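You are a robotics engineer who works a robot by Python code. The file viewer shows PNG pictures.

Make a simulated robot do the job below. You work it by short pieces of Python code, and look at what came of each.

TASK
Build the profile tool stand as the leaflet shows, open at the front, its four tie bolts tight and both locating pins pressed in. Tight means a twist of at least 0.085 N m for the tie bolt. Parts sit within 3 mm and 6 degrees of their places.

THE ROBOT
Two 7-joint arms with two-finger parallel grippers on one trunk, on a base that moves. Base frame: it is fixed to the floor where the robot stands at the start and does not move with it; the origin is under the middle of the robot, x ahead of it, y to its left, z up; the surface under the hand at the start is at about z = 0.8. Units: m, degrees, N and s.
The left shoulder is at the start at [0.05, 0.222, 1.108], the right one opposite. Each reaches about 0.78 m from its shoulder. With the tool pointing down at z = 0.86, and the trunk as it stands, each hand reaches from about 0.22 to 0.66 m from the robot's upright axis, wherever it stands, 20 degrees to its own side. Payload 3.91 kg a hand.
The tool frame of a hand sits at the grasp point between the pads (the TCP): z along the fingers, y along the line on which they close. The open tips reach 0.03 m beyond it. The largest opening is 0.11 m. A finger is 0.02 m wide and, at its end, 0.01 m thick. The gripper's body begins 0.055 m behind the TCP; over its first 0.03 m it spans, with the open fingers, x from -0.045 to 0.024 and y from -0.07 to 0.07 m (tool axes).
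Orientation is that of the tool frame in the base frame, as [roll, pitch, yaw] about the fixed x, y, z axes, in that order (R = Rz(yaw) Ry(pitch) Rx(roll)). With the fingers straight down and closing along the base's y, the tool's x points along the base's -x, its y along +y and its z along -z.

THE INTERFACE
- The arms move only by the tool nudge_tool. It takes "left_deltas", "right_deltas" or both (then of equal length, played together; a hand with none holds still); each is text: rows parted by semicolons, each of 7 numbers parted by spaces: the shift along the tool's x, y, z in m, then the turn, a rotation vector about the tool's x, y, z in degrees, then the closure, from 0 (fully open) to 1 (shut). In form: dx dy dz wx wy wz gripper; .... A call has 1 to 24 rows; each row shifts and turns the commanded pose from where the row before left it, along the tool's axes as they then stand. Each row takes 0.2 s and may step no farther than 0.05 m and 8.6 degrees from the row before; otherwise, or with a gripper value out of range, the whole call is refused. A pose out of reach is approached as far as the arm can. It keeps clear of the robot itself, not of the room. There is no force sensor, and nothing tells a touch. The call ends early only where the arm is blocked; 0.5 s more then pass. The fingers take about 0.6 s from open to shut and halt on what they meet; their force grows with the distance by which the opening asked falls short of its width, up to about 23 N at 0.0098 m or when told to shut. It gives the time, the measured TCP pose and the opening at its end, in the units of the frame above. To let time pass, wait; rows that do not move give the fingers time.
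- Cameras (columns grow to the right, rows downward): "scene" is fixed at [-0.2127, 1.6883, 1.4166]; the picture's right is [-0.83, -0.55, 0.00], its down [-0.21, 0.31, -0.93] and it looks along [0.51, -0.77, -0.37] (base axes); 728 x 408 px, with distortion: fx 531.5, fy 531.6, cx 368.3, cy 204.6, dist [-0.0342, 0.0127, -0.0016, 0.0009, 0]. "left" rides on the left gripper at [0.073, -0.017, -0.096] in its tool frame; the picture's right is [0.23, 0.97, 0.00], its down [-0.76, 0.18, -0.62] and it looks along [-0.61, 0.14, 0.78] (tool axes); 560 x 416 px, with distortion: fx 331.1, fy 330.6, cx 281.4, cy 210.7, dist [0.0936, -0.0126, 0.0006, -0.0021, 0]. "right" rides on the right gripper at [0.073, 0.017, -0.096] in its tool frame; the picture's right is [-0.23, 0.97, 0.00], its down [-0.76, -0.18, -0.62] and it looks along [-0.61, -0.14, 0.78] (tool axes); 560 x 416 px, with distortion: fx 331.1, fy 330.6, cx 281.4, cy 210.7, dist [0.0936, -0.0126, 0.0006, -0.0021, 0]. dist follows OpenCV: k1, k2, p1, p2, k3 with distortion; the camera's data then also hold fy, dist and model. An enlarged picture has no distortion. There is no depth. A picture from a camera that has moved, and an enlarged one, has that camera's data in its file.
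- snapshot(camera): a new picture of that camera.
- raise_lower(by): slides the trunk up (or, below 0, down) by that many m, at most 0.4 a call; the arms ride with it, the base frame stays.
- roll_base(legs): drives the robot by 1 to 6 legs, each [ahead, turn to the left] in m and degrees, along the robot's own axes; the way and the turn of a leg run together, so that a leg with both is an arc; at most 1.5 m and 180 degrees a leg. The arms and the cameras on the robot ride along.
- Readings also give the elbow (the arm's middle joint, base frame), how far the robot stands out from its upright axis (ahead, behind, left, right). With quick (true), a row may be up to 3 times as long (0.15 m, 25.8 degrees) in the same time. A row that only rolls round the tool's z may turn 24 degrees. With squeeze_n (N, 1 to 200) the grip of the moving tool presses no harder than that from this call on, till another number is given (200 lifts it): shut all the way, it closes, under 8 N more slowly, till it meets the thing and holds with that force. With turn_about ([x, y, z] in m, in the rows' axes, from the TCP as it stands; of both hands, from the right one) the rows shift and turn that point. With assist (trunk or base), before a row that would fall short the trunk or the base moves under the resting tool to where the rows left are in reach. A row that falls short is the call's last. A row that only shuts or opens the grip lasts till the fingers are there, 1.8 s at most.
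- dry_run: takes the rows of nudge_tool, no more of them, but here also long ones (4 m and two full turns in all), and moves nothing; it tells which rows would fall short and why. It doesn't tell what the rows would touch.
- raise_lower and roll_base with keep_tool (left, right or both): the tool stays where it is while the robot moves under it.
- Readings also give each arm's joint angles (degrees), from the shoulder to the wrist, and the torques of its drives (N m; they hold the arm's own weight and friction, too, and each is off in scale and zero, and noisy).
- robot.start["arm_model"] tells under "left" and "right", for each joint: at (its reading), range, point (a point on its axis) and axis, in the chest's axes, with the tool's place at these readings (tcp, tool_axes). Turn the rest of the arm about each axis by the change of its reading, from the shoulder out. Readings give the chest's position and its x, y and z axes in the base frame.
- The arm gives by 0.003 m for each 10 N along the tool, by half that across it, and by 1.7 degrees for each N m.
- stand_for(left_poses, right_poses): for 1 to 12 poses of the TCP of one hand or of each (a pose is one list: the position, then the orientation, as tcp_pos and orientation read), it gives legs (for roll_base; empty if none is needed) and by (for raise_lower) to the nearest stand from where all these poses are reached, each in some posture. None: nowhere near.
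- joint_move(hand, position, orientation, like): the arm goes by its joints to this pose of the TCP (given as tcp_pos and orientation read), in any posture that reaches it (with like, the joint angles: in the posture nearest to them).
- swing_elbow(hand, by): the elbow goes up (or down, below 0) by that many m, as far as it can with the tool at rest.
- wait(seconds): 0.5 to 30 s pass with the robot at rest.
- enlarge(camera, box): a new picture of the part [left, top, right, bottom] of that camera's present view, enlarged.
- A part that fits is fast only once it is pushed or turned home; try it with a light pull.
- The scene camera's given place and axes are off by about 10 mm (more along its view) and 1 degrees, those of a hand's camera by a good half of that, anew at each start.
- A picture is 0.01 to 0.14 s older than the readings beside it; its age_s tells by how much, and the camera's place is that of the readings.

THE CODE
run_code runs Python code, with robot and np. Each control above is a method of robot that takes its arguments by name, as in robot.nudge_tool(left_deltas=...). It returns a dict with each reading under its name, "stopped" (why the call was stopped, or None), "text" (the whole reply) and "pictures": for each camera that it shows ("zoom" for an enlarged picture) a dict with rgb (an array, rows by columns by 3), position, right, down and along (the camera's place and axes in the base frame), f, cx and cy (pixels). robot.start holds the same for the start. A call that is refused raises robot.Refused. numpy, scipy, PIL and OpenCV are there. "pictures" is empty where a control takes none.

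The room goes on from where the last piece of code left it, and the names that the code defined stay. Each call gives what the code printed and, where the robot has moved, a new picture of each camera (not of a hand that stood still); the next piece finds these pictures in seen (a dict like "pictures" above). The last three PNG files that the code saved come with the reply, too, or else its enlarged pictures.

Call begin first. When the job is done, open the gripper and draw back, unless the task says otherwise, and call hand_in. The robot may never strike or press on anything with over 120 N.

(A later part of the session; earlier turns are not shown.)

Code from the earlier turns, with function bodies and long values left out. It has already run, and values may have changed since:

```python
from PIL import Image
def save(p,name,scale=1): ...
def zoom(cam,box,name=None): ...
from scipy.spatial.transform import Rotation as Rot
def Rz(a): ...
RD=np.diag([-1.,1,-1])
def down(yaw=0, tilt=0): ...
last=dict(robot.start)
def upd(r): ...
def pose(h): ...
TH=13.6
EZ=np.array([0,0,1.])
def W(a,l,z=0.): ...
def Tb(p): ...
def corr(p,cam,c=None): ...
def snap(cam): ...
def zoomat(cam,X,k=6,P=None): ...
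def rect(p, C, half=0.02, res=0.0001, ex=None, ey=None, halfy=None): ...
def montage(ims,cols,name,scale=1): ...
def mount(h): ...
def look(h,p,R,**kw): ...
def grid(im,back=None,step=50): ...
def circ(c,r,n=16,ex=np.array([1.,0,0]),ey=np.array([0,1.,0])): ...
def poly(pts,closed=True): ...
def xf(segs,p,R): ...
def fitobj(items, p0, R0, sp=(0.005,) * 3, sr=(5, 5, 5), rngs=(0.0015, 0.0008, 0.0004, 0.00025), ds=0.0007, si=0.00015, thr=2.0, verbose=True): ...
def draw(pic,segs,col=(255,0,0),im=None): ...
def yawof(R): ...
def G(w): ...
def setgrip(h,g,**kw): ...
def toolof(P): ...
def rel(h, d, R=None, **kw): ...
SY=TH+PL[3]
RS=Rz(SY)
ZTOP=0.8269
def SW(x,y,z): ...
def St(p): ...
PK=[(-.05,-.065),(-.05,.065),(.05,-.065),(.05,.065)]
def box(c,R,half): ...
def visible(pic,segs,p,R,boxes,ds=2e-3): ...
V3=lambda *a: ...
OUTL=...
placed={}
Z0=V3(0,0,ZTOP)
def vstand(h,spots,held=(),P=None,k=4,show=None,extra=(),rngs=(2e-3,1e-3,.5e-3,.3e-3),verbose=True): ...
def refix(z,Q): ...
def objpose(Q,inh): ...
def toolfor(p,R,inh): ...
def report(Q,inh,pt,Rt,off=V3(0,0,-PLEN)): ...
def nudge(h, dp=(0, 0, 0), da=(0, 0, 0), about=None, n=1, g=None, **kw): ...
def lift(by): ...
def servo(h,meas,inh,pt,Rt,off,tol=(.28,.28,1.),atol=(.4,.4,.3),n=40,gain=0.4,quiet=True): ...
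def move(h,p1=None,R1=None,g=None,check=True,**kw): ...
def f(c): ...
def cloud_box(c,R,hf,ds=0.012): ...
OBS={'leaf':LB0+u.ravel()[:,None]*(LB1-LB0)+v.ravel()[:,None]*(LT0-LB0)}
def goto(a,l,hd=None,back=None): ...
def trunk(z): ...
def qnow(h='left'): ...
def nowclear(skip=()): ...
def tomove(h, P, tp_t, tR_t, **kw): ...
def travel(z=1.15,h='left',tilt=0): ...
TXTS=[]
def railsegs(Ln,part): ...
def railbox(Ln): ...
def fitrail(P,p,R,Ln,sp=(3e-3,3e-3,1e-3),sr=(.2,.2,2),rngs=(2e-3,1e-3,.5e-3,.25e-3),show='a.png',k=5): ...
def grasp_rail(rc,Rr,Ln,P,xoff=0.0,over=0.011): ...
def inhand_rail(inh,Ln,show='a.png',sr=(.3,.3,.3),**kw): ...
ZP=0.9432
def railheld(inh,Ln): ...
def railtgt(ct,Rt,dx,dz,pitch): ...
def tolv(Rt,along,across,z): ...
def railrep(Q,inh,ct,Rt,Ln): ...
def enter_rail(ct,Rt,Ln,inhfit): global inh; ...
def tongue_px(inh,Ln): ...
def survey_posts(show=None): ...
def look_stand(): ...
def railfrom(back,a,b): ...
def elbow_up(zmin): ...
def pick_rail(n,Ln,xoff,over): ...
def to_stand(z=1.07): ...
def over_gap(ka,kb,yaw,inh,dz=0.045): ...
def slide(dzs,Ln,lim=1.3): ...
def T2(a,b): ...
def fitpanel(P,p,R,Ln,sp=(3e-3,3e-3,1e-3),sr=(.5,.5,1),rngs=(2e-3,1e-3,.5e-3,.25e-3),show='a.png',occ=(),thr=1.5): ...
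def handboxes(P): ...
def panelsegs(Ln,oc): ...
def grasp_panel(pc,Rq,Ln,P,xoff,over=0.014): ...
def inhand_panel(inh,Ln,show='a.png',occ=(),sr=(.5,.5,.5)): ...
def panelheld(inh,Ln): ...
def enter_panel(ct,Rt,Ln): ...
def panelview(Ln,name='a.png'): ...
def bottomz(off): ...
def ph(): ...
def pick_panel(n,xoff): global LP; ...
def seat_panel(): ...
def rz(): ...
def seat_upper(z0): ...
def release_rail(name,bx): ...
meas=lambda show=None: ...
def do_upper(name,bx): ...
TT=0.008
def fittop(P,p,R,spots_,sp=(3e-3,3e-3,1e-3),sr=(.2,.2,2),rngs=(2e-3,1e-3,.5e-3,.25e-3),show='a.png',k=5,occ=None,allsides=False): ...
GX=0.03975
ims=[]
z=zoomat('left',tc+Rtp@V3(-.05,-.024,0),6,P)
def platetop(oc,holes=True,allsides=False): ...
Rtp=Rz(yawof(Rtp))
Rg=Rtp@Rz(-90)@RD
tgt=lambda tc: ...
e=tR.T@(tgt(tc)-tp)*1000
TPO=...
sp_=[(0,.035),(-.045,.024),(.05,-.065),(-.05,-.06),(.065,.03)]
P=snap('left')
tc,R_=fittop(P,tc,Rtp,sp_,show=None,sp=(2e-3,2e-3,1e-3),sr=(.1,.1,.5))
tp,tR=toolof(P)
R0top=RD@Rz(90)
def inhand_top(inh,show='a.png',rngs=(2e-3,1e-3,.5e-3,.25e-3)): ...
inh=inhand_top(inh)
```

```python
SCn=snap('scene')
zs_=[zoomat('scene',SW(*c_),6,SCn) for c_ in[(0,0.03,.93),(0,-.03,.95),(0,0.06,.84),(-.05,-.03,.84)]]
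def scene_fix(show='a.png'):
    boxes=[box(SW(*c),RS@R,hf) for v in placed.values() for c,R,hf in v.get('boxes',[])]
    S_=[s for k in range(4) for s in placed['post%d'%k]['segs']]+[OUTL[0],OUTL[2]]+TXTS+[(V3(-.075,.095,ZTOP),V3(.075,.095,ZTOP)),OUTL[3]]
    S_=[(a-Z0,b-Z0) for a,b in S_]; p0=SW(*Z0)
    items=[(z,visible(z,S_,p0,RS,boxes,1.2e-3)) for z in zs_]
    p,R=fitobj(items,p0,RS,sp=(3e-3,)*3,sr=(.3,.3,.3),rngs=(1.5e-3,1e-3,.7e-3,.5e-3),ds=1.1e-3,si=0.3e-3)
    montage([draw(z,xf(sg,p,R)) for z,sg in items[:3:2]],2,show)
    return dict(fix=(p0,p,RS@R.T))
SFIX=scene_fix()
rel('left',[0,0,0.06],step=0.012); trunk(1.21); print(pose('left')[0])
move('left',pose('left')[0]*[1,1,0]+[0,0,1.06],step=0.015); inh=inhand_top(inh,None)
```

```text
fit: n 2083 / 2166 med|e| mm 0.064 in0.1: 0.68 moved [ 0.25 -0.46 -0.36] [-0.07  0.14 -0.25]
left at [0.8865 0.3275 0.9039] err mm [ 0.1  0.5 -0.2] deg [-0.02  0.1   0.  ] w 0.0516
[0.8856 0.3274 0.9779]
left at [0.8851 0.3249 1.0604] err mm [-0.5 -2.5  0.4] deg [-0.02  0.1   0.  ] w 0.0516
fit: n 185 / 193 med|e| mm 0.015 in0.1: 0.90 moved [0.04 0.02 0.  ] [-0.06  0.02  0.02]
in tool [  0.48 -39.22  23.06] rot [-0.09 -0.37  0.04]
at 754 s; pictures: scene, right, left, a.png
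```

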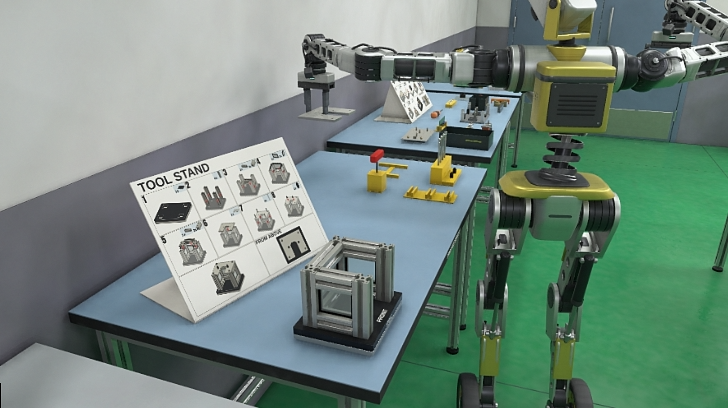

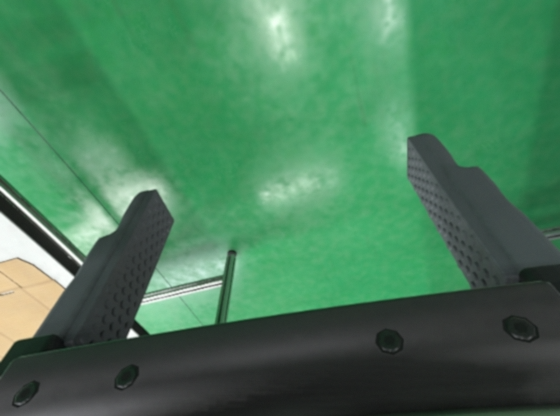

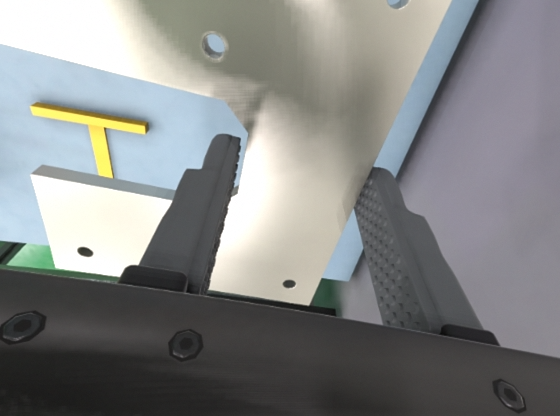

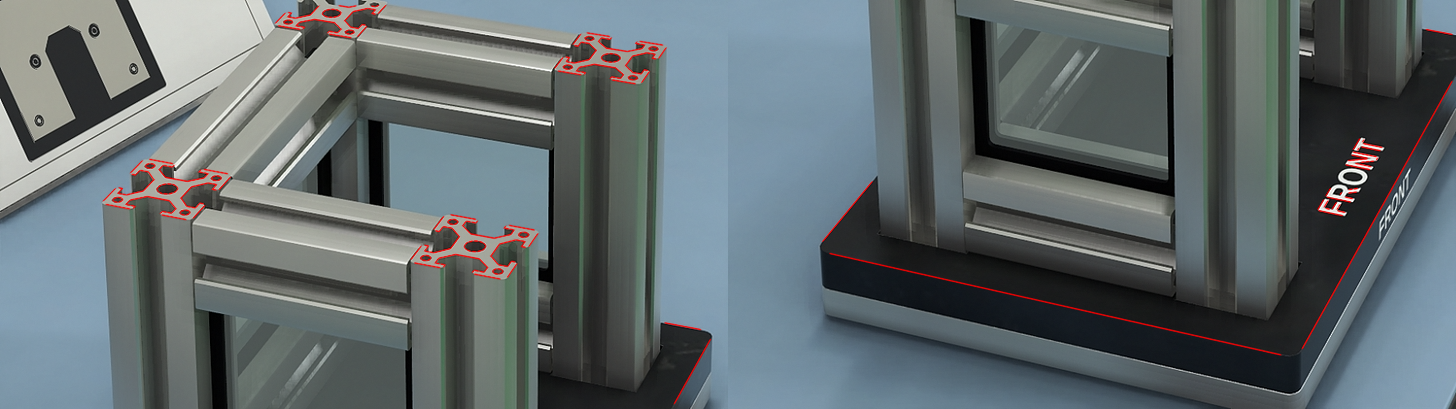

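```python
move('left',W(.30,.10,1.07),step=0.02); print(qnow(),last['left_elbow'])
if last['left_elbow'][2]>1.21: upd(robot.swing_elbow(hand='left',by=1.19-last['left_elbow'][2]))
move('left',W(.17,-.07,1.08),down(TH-110),step=0.02,astep=4); print(qnow())
goto(-0.34,0.57,0); inh=inhand_top(inh,None)
# plate target: mean of the post holes
pp=np.array([placed['post%d'%k]['p'] for k in range(4)]); nom=np.array([[x,y] for x,y in PK]); c2=pp[:,:2].mean(0); dd=pp[:,:2]-c2
ang=np.degrees((nom[:,0]*dd[:,1]-nom[:,1]*dd[:,0]).sum()/(nom**2).sum()); print(c2*1000,ang)
RT=RS@Rz(ang); TC=SW(c2[0],c2[1],ZP+TT)
tp,tR=toolfor(TC+[0,0,.075],RT,inh)
move('left',tp*[1,1,0]+[0,0,1.08],tR,step=0.02,astep=4); elbow_up(1.19); move('left',tp,tR,step=0.015); nowclear(('stand',))
inh=inhand_top(inh,None)
def topheld(inh):
    B=[box(V3(0,.052,-.004),np.eye(3),[.066,.029,.005]),box(V3(0,-.052,-.004),np.eye(3),[.066,.029,.005]),box(V3(.035,0,-.004),np.eye(3),[.031,.03,.005])]
    return [box(inh[0]+inh[1]@c,inh[1],hf) for c,R,hf in B]
spots=[(-.05,-.065,ZP),(-.065,0,ZTOP),(-.08,-.04,ZTOP)]
meas=lambda show=None: vstand('left',spots,topheld(inh),verbose=bool(show),show=show)
Q=meas('a.png'); report(Q,inh,TC+[0,0,.075],RT,V3(0,0,0))
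```

```text
left at [0.6707 0.2658 1.0715] err mm [-0.7  0.5  1.5] deg [ 0.04 -0.2   0.1 ] w 0.0516
[ 86.1 119.9 -78.1 122.4  95.9 -96.1 -15.4] [0.5268, 0.5138, 1.2299]
left at [0.5873 0.07   1.0811] err mm [2.2 0.5 1.1] deg [-0.2   0.02  0.5 ] w 0.0516
[ 93.7  80.1 -81.8 123.8  97.1 -99.3   9.7]
base [-0.341   0.5741] hd -74.9 reading [-0.063, 0.5749, -61.3]
base [-0.34    0.5743] hd 0.2 reading [-0.0566, 0.5755, 13.8]
fit: n 185 / 194 med|e| mm 0.028 in0.1: 0.85 moved [ 0.13  0.04 -0.38] [-0.21 -0.23 -0.01]
in tool [  0.38 -39.14  23.44] rot [ 0.03 -0.66  0.04]
[ 0.1239 -0.1335] 0.016056278799892378
left at [0.3525 0.9589 1.0788] err mm [ 0.3  0.5 -1.2] deg [-0.31 -0.25 -0.01] w 0.0516
left at [0.3525 0.96   1.0507] err mm [0.3 1.6 1. ] deg [ 0.08  0.26 -0.11] w 0.0516
q [ 90.3  49.5 -84.6  88.2  89.6 -96.1 -51.2] (np.float64(0.246), 'leaf', 'fing')
fit: n 186 / 191 med|e| mm 0.008 in0.1: 0.90 moved [-0.11  0.04  0.45] [ 0.35 -0.01  0.04]
in tool [  0.45 -39.24  22.99] rot [-0.06 -0.32  0.01]
fit: n 121 / 121 med|e| mm 0.045 in0.1: 0.90 moved [-1.    1.17 -0.47] [-0.03 -0.04 -0.03]
err mm [0.87 0.99 2.32] deg [0.34 0.06 0.12]
at 770 s; pictures: scene, right, left, a.png
```

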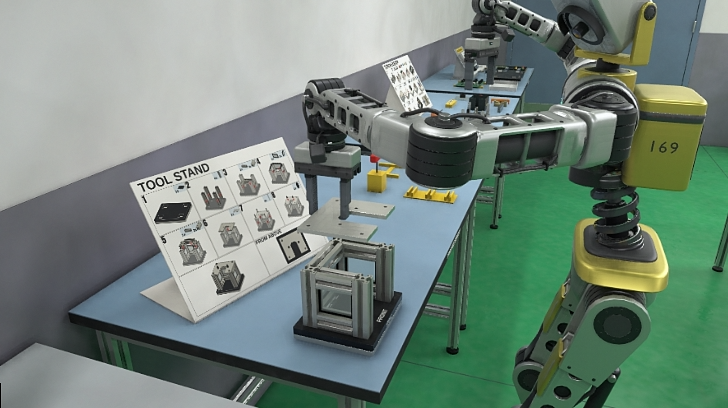

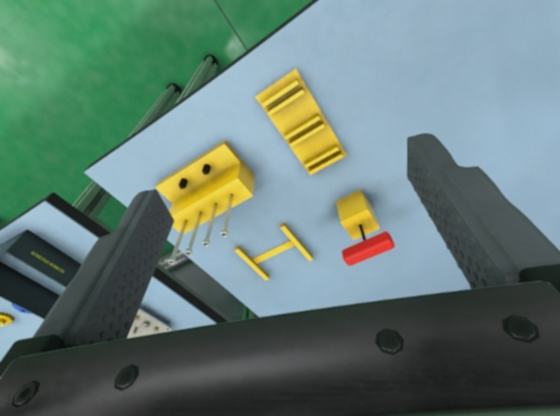

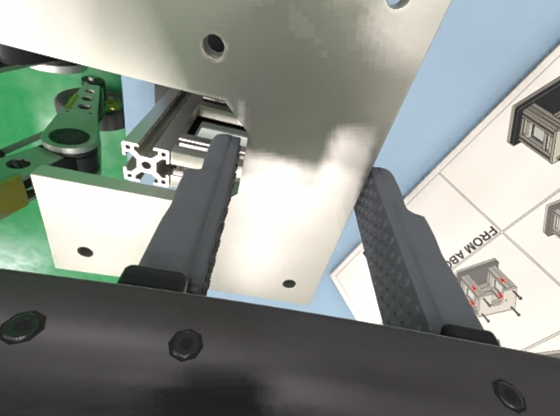

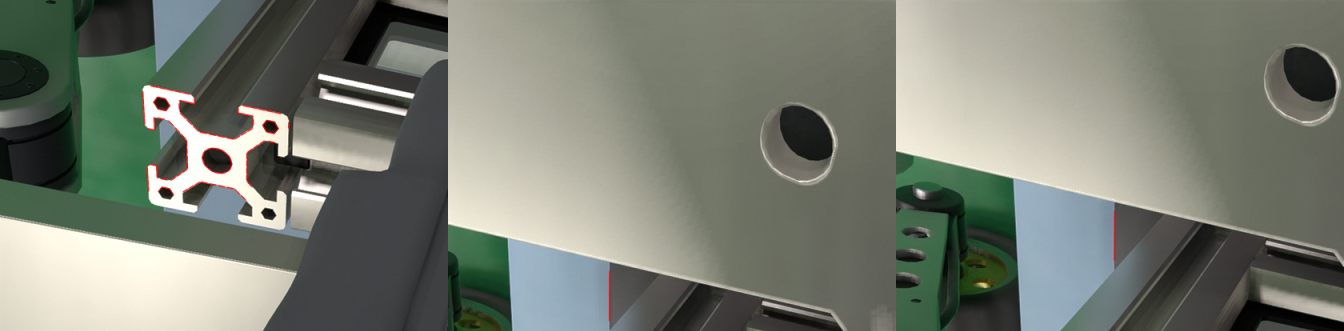

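```python
spots=[(-.05,-.065,ZP),(-.08,-.04,ZTOP)]
okk,Q=servo('left',meas,inh,TC+[0,0,.075],RT,V3(0,0,0),tol=(.4,.4,1.2),atol=(.2,.2,.12))
p,R=objpose(Q,inh); lift(-(p[2]-TC[2]-0.003)+0.02); lift(-0.02)
def scene_top(z=None,show=None,sz=0.6e-3,srr=.1):
    P=refix(snap('scene'),SFIX); P['fix']=SFIX['fix']
    p,R=pose('left'); p,R=(p+R@inh[0],R@inh[1]) if z is None else (TC*[1,1,0]+[0,0,z],RT)
    Pl=snap('left'); B=handboxes(Pl); tp,tR=toolof(Pl); B.append(box(tp+tR@[.07,-.017,-.1],tR,[.03,.03,.03]))
    p,R=fittop(P,p,R,[(0,.04),(0,-.04)],sp=(3e-3,3e-3,sz),sr=(srr,srr,.5),rngs=(2e-3,1.2e-3,.8e-3,.5e-3),show=show,k=6,occ=B,allsides=True)
    e=(St(p)-St(TC))*1000; a=np.degrees(RS.T@Rot.from_matrix(R@RT.T).as_rotvec()); print('scene: err',e.round(2),a.round(2)); return e,a
p,R=pose('left'); print((St(p+R@inh[0])-St(TC))*1000)
e,a=scene_top(show='a.png')
```

```text
servo ok 3 [ 0.18 -0.31 -0.41] [-0.06 -0.13  0.  ]
[-0.5693 -0.4846  3.5044]
fit: n 1237 / 1237 med|e| mm 0.041 in0.1: 0.70 moved [0.19 1.44 1.11] [ 0.16  0.31 -0.11]
scene: err [-0.04  0.87  4.62] [ 0.01 -0.1   0.02]
at 774 s; pictures: scene, right, left, a.png
```

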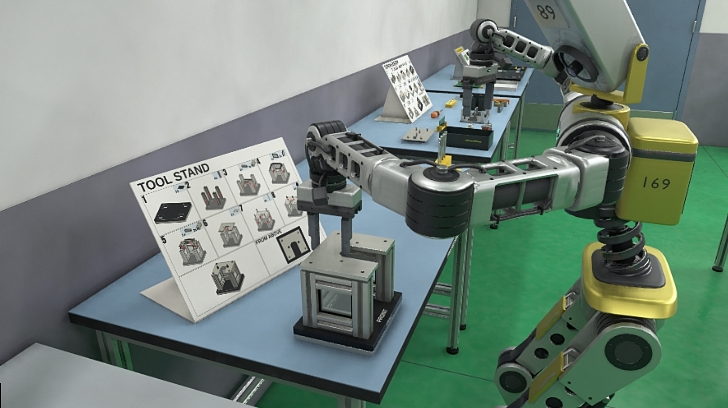

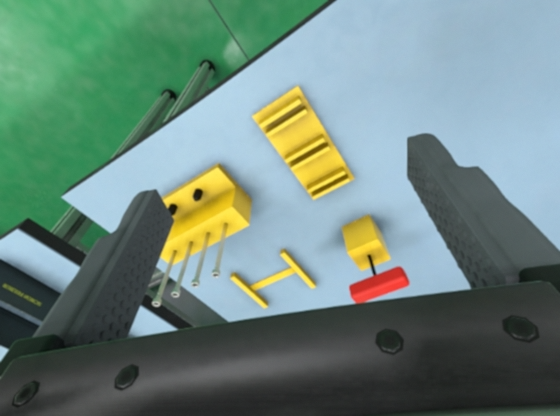

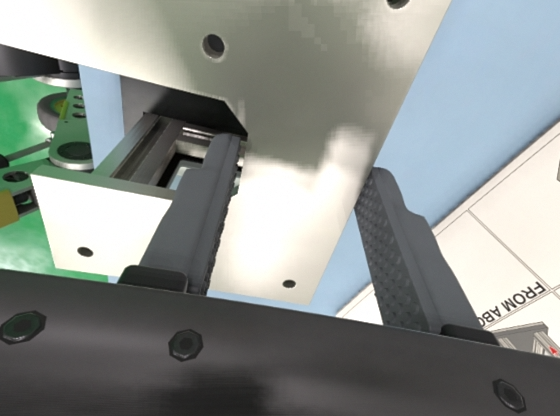

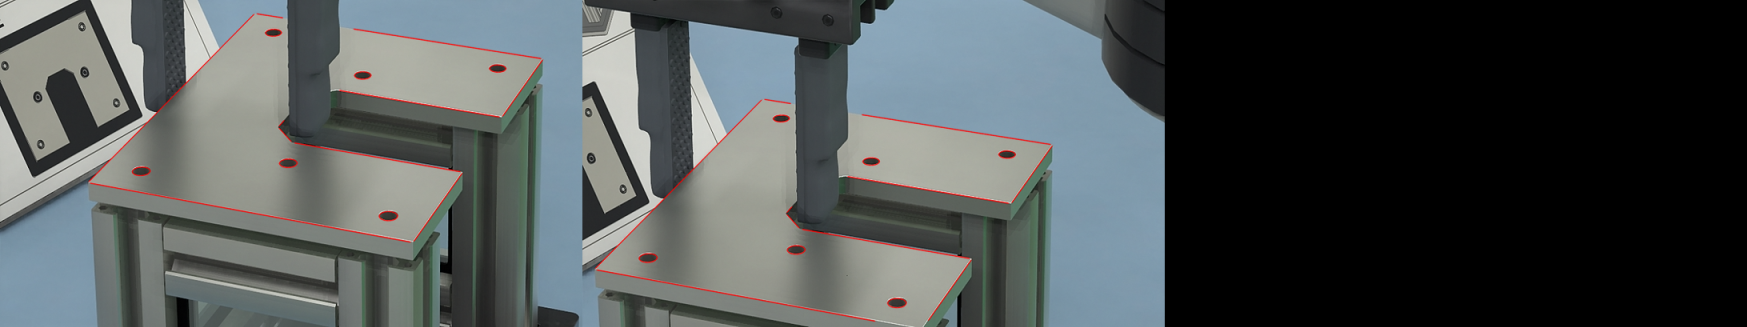

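```python
lift(-0.003); e,a=scene_top(); lift(-0.0025); e,a=scene_top(); p,R=pose('left'); print((St(p+R@inh[0])-St(TC))*1000)
e,a=scene_top(z=ZP+TT,sz=0.02e-3,srr=0.01)
save(zoomat('scene',SW(0,0.03,.93),6),'a.png',1.5)
```

```text
fit: n 1193 / 1193 med|e| mm 0.044 in0.1: 0.75 moved [-0.4   1.68  1.32] [ 0.11  0.34 -0.1 ]
scene: err [-0.44  0.9   1.22] [-0.03 -0.05  0.02]
fit: n 1218 / 1219 med|e| mm 0.043 in0.1: 0.73 moved [0.66 2.53 0.76] [ 0.14  0.34 -0.12]
scene: err [-0.29  1.01  0.73] [-0.    0.03  0.01]
[-1.5273 -1.2898 -0.0272]
fit: n 1199 / 1200 med|e| mm 0.067 in0.1: 0.68 moved [ 0.27 -0.18  0.03] [-0.02 -0.02  0.02]
scene: err [ 0.22 -0.24  0.03] [-0.02 -0.02  0.02]
at 776 s; pictures: scene, right, left, a.png
```

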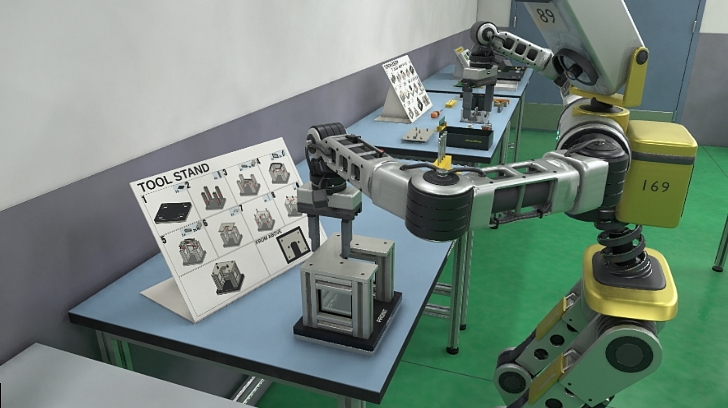

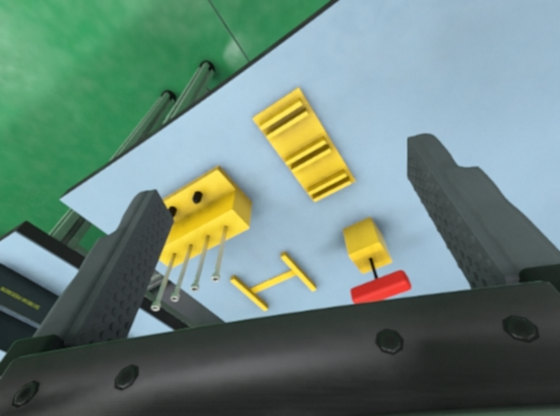

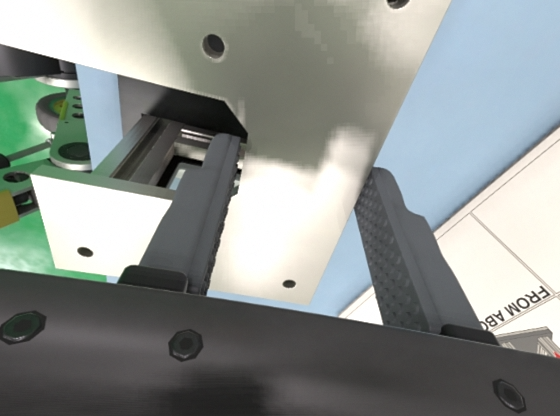

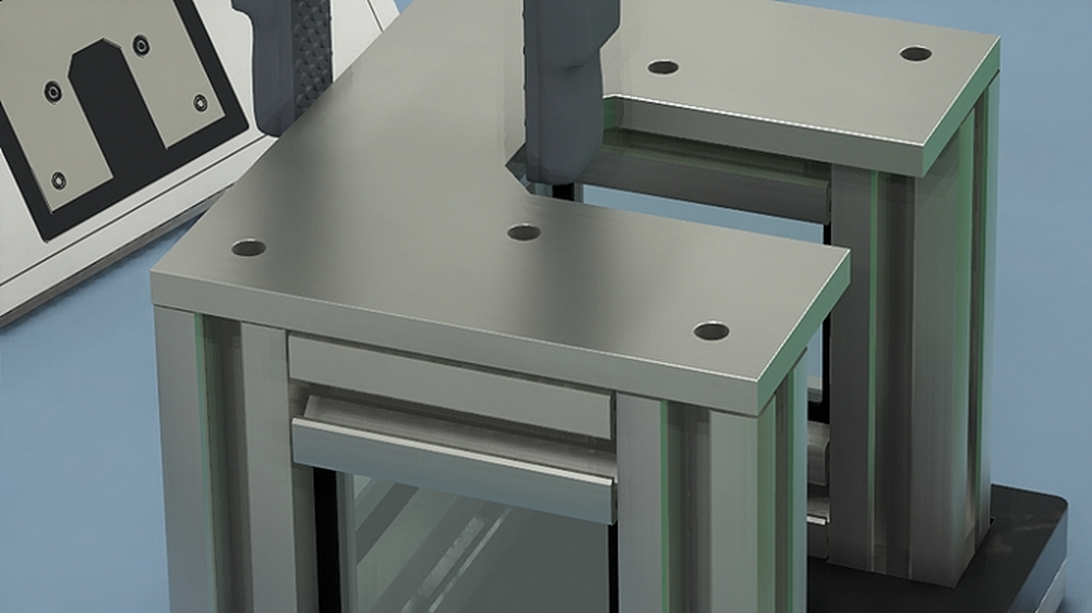

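```python
lift(0.001); setgrip('left',G(0.056)); setgrip('left',G(0.064)); lift(0.03); e,a=scene_top(z=ZP+TT,sz=0.02e-3,srr=0.01); trunk(1.21)
ZPL=ZP+TT
def look_holes(name='a.png'):
    ims=[]
    for k in range(4):
        R=down(SY-10,-16); X=SW(*PK[k],ZPL)
        c=X+[0,0,0.16]; t,M=mount('left'); P=look('left',c-R@t,R,verbose=False)
        P=look('left',c-R@t,R,verbose=False)
        z=zoomat('left',X,6,P); im,_=rect(z,X,0.006,3e-5,-RS[:,1],-RS[:,0]); im=(255*(im/255.)**0.55).astype(np.uint8); ims.append(im); print(k,(St(P['position'])-St(X))*1000)
    montage(ims,4,name)
rel('left',[0,0,.02]); look_holes()
```

```text
width 0.056
width 0.0635
fit: n 1302 / 1302 med|e| mm 0.065 in0.1: 0.70 moved [ 0.19 -0.29  0.04] [-0.02 -0.02  0.02]
scene: err [ 0.12 -0.33  0.04] [-0.03 -0.02  0.02]
left at [0.3511 0.9585 1.0649] err mm [ 1.4 -0.3  1. ] deg [0. 0. 0.] w 0.0635
0 [  0.4935  -1.1535 159.8328]
1 [  0.9595  -1.674  160.9465]
2 [  0.483    0.4925 159.4778]
3 [  1.0363   0.2249 158.8087]
at 789 s; pictures: scene, right, left, a.png
```

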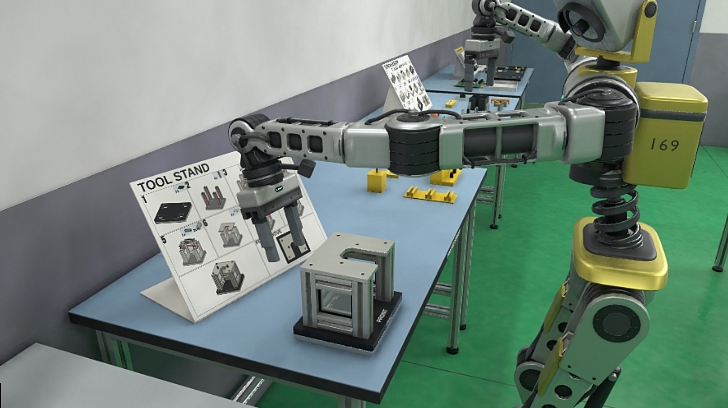

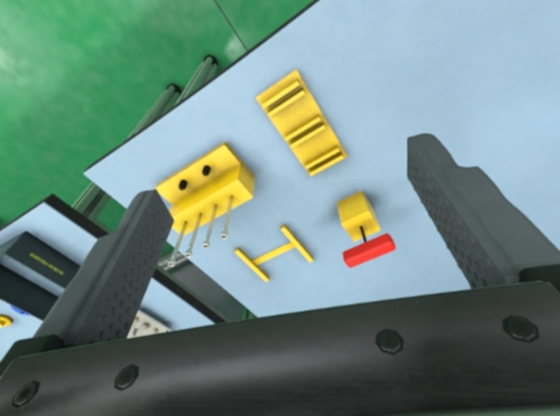

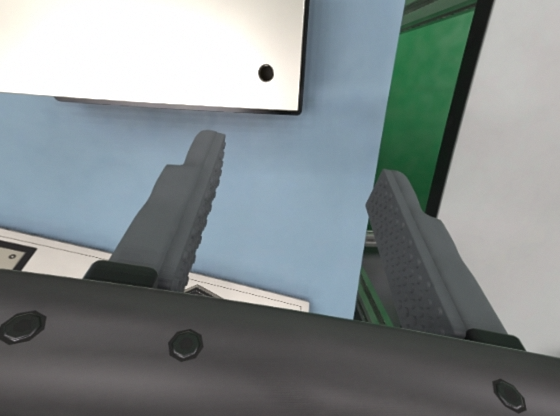

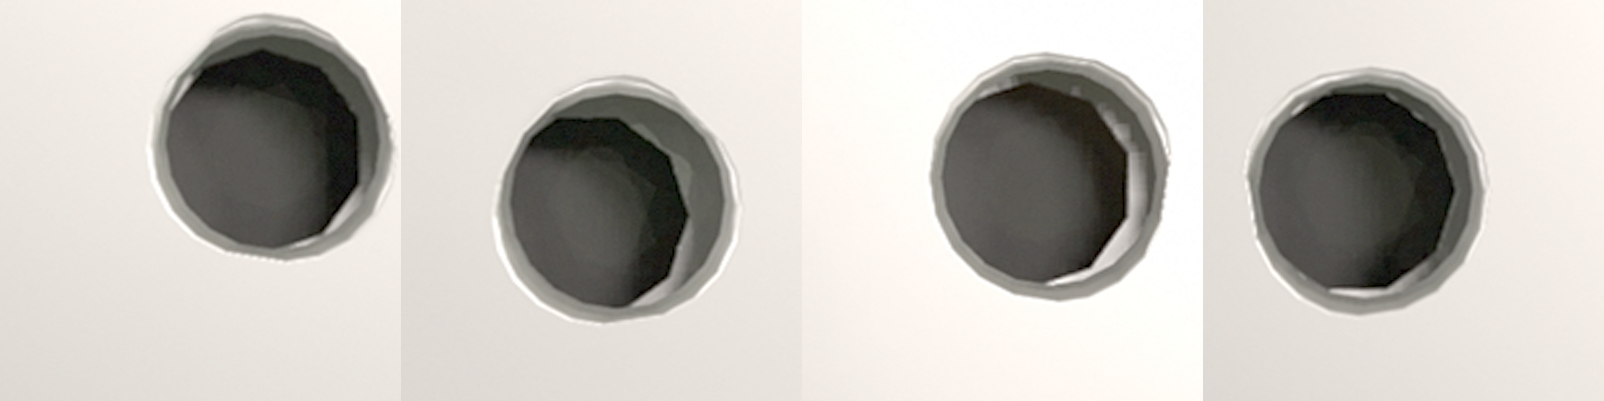

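```python
placed['top']=dict(boxes=[box(V3(0,.052,ZP+.004),np.eye(3),[.0655,.0285,.0038]),box(V3(0,-.052,ZP+.004),np.eye(3),[.0655,.0285,.0038]),box(V3(.04,0,ZP+.004),np.eye(3),[.0255,.03,.0038])])
for k in range(4): placed['post%d'%k].pop('segs',None)
OBS['stand']=cloud_box(SW(0,0,.877),RS,[.066,.081,.075],0.015)
move('left',SW(0,0,1.08),down(SY),verbose=False)
travel(1.12); goto(-0.31,0.22,-62)
PA=look('left',W(.04,-.03,1.06),down(TH-13,5),g=0); nowclear()
zA=corr(zoom('left',[130,0,430,223]),'left'); Image.fromarray(grid(zA['rgb'])).resize((1120,832)).save('a.png')
save(zoomat('scene',W(.12,-.03,.89),6),'b.png',1.5)
```

```text
base [-0.3411  0.574 ] hd -86.2 reading [-0.0644, 0.5776, -72.6]
base [-0.3169  0.2225] hd -86.1 reading [0.0416, 0.239, -72.5]
base [-0.3178  0.2228] hd -62.1 reading [0.0438, 0.24, -48.5]
left at [0.4497 0.0772 1.0593] err mm [ 0.4 -0.6 -0.7] deg [0.1  0.3  0.01] w 0.1101
q [ 90.   51.2 -82.9 118.4  89.1 -98.4 115.9] (np.float64(0.063), 'bolts', 'fing')
at 802 s; pictures: scene, right, left, a.png, b.png
```

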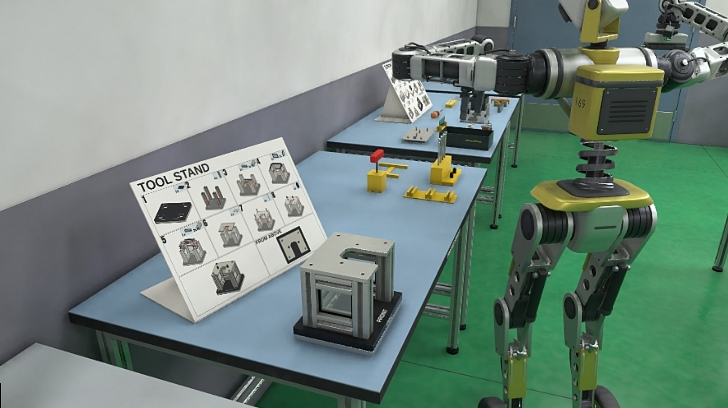

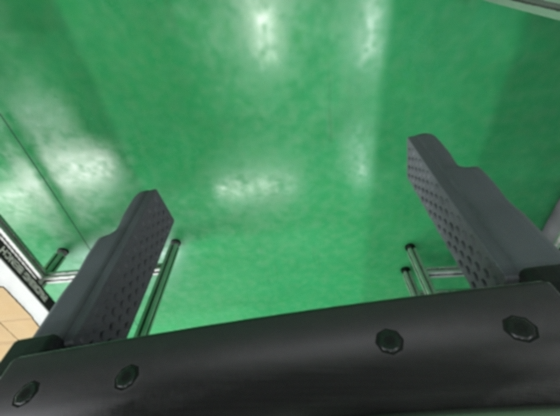

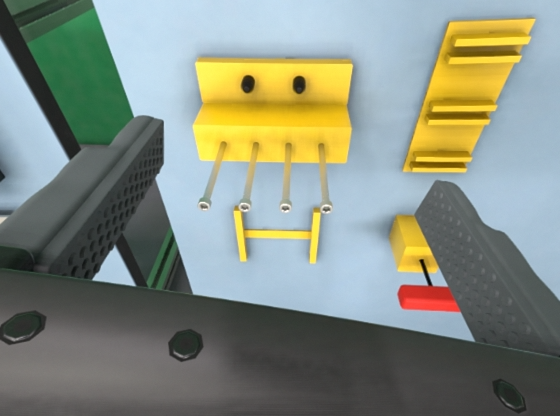

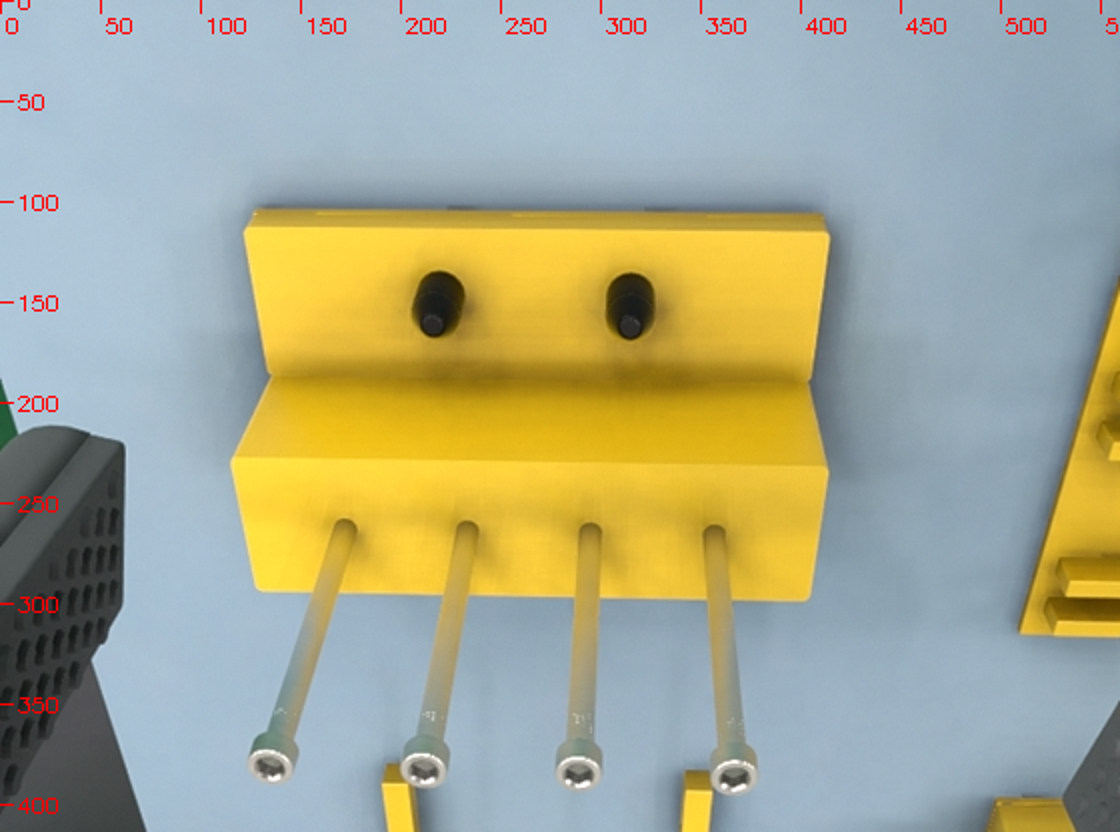

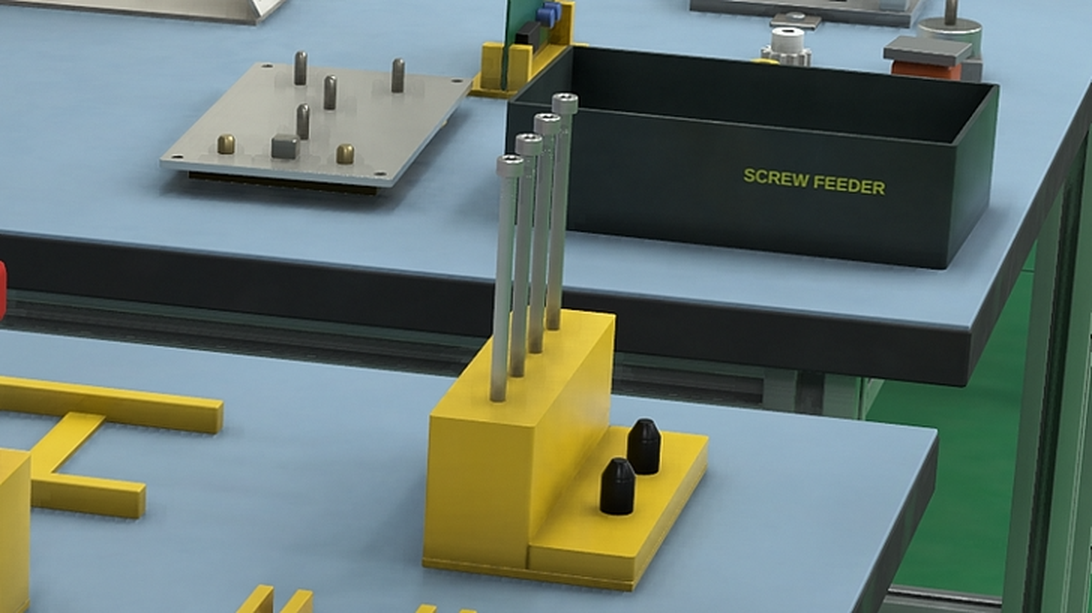

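```python
import inspect
PA=snap('left'); save(PA,'a.png')
Sx=snap('scene'); save(Sx,'b.png')
zA=corr(zoom('left',[130,0,430,223]),'left'); save(zA,'c.png')
print(zA['rgb'].shape, Tb(pose('left')[0]))
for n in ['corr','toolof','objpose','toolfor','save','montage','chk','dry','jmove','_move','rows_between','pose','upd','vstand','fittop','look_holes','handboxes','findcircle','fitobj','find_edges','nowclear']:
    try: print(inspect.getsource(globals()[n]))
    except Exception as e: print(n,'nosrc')
```

```text
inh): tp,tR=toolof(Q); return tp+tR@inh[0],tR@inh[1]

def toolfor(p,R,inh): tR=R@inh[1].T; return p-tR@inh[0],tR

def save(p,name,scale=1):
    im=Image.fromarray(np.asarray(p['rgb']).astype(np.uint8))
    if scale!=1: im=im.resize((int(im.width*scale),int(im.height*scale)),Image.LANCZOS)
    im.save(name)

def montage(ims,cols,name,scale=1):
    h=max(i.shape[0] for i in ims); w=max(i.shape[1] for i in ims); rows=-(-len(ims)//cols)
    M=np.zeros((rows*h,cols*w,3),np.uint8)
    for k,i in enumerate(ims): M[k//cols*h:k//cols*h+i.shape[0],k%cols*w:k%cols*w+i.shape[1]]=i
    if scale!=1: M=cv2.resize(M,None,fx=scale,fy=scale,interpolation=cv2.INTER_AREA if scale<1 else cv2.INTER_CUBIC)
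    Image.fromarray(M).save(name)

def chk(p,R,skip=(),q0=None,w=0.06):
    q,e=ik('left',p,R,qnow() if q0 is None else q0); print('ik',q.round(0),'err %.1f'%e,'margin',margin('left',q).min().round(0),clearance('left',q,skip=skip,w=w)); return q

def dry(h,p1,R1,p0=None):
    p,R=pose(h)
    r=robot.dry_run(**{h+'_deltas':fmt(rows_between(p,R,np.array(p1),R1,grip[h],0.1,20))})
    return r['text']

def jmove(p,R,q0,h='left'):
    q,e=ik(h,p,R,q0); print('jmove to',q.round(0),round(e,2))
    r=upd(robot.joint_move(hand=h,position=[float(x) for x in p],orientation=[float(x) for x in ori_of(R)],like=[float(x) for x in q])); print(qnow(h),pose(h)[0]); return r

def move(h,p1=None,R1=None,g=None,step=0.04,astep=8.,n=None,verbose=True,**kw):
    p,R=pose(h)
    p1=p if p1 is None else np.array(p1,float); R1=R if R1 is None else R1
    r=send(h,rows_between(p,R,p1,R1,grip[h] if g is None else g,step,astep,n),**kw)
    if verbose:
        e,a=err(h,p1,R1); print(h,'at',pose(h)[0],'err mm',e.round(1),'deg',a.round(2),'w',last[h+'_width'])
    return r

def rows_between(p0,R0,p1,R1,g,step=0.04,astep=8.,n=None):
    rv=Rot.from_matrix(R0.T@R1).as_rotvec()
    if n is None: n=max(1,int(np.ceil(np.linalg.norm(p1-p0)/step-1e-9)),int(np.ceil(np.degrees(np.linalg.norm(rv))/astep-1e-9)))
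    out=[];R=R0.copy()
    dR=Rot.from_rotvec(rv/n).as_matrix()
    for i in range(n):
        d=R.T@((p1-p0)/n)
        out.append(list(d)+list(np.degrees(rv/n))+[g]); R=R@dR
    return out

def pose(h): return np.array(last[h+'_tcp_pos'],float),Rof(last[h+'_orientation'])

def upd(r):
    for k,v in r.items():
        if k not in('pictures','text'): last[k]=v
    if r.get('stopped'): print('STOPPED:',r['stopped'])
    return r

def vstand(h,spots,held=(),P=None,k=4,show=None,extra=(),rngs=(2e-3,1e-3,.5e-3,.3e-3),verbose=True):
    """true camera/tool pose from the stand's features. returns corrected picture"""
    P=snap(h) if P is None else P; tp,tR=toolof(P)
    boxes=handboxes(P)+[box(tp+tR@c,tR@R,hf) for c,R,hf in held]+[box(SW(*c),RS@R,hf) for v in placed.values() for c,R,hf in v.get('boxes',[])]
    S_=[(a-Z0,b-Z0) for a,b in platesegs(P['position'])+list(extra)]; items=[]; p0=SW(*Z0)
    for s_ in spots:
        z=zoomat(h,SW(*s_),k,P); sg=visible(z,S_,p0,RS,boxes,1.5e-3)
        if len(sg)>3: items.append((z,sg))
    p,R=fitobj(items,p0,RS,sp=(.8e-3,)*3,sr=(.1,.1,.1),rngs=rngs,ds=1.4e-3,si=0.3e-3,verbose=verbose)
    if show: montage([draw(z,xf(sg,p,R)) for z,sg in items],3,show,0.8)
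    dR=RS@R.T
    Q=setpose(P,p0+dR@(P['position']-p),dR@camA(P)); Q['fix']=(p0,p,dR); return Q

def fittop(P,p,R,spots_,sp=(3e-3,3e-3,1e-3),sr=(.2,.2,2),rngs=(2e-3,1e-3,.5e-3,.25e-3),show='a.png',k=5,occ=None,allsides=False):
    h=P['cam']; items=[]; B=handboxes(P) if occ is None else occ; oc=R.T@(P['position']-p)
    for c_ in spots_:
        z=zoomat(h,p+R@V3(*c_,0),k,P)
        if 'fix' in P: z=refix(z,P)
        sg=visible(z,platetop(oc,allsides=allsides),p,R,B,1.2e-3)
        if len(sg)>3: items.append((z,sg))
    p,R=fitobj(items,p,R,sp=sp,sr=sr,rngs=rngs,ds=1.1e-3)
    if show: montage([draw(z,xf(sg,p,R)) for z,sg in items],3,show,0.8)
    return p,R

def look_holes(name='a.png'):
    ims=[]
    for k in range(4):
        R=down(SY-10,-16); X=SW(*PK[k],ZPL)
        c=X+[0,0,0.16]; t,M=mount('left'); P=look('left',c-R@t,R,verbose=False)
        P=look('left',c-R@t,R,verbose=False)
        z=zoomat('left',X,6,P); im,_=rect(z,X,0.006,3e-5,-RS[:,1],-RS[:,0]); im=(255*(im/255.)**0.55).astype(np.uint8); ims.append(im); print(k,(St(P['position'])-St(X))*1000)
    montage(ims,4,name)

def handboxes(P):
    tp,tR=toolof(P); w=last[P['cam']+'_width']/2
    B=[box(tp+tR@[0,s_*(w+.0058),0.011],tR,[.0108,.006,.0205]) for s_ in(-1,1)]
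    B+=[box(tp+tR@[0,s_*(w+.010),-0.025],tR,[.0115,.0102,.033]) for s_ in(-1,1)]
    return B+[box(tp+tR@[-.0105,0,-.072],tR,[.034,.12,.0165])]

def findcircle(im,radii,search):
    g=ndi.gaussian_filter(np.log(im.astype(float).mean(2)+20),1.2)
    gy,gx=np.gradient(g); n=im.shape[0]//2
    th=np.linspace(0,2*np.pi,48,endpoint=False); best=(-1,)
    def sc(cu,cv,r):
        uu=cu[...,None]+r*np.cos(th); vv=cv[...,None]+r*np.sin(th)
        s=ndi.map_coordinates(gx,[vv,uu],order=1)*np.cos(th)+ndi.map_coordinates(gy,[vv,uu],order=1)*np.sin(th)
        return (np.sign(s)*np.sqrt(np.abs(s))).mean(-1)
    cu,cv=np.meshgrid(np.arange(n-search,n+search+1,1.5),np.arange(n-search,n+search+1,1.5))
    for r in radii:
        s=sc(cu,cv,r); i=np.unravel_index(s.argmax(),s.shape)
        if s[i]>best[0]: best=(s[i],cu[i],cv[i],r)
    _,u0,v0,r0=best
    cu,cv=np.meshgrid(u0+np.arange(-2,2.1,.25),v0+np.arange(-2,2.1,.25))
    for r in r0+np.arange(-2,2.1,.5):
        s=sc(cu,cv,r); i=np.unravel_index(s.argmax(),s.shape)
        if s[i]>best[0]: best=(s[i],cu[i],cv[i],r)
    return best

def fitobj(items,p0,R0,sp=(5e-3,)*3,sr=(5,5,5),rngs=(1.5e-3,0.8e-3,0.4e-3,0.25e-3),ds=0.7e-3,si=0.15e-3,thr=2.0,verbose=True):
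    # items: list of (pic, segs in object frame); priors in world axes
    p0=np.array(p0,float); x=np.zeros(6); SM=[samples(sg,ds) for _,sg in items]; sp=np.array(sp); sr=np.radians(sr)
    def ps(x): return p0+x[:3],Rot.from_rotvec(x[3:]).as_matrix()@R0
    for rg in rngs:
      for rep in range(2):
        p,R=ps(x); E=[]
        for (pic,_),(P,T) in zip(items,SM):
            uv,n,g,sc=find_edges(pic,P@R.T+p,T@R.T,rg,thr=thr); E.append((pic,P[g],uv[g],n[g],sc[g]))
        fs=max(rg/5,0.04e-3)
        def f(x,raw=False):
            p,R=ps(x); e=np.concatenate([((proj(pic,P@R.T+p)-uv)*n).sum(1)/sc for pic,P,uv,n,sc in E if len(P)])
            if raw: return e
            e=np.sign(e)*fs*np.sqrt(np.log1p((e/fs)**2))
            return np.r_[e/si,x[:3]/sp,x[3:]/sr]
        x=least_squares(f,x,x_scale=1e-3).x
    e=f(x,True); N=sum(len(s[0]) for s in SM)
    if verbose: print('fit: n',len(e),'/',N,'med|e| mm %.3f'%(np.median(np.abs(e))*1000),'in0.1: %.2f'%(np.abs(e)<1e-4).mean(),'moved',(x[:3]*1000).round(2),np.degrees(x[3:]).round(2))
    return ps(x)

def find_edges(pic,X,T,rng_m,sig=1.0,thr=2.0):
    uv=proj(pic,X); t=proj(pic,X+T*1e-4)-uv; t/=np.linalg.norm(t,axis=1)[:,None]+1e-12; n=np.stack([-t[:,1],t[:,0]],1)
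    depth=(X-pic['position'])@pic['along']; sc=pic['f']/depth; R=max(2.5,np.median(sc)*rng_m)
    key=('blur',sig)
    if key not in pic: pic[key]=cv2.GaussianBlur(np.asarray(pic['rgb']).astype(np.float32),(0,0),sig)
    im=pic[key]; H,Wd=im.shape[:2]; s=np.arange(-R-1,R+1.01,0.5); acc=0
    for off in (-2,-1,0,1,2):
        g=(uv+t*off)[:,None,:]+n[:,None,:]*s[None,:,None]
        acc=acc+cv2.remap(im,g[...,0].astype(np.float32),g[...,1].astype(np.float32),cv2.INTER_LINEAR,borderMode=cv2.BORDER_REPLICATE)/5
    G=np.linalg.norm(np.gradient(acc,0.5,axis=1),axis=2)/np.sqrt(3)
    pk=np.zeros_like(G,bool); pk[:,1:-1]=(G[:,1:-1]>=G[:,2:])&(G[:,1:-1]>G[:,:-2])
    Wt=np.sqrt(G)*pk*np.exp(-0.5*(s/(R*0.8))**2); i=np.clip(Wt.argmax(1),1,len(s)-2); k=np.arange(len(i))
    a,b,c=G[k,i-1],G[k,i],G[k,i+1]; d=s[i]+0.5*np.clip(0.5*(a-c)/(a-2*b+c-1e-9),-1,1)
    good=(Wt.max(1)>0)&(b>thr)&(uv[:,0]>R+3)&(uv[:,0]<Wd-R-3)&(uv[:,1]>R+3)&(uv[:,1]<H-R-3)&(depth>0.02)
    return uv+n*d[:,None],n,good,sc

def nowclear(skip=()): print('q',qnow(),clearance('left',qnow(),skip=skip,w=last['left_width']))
at 802 s; pictures: a.png, b.png, c.png
```

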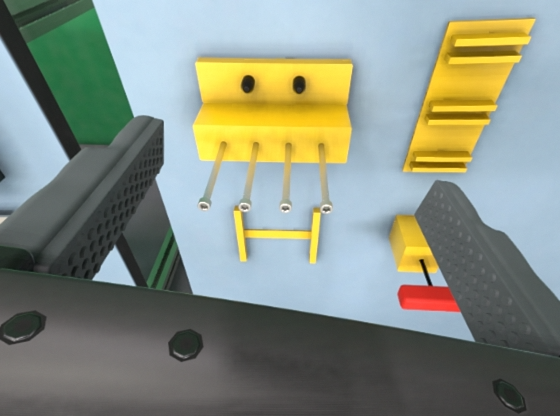

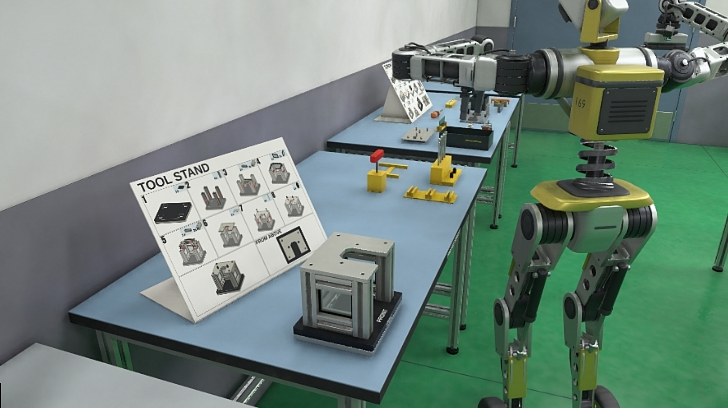

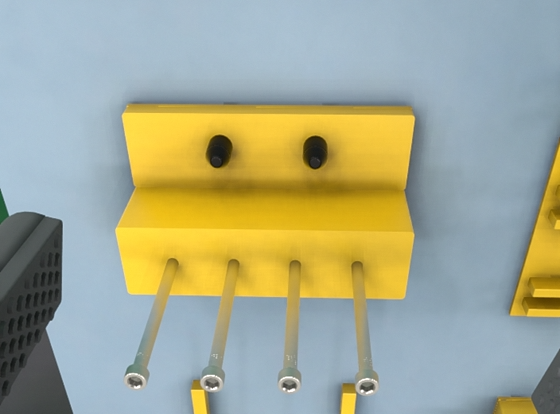

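```python
PB=look('left',W(.06,-.13,1.05),down(TH+15,10))
X0=W(.14,-.04,0.93)
zB=zoomat('left',X0,2,PB); save(zB,'a.png',2); save(zA,'b.png',2)
print(nowclear())
```

```text
left at [ 0.4931 -0.0156  1.0515] err mm [ 0.9 -0.9  1.5] deg [ 0.23 -0.22 -0.08] w 0.1101
q [  90.    33.   -85.5   90.8   82.6 -101.8  133.8] (np.float64(0.054), 'bolts', 'fing')
None
at 803 s; pictures: scene, left, a.png, b.png
```

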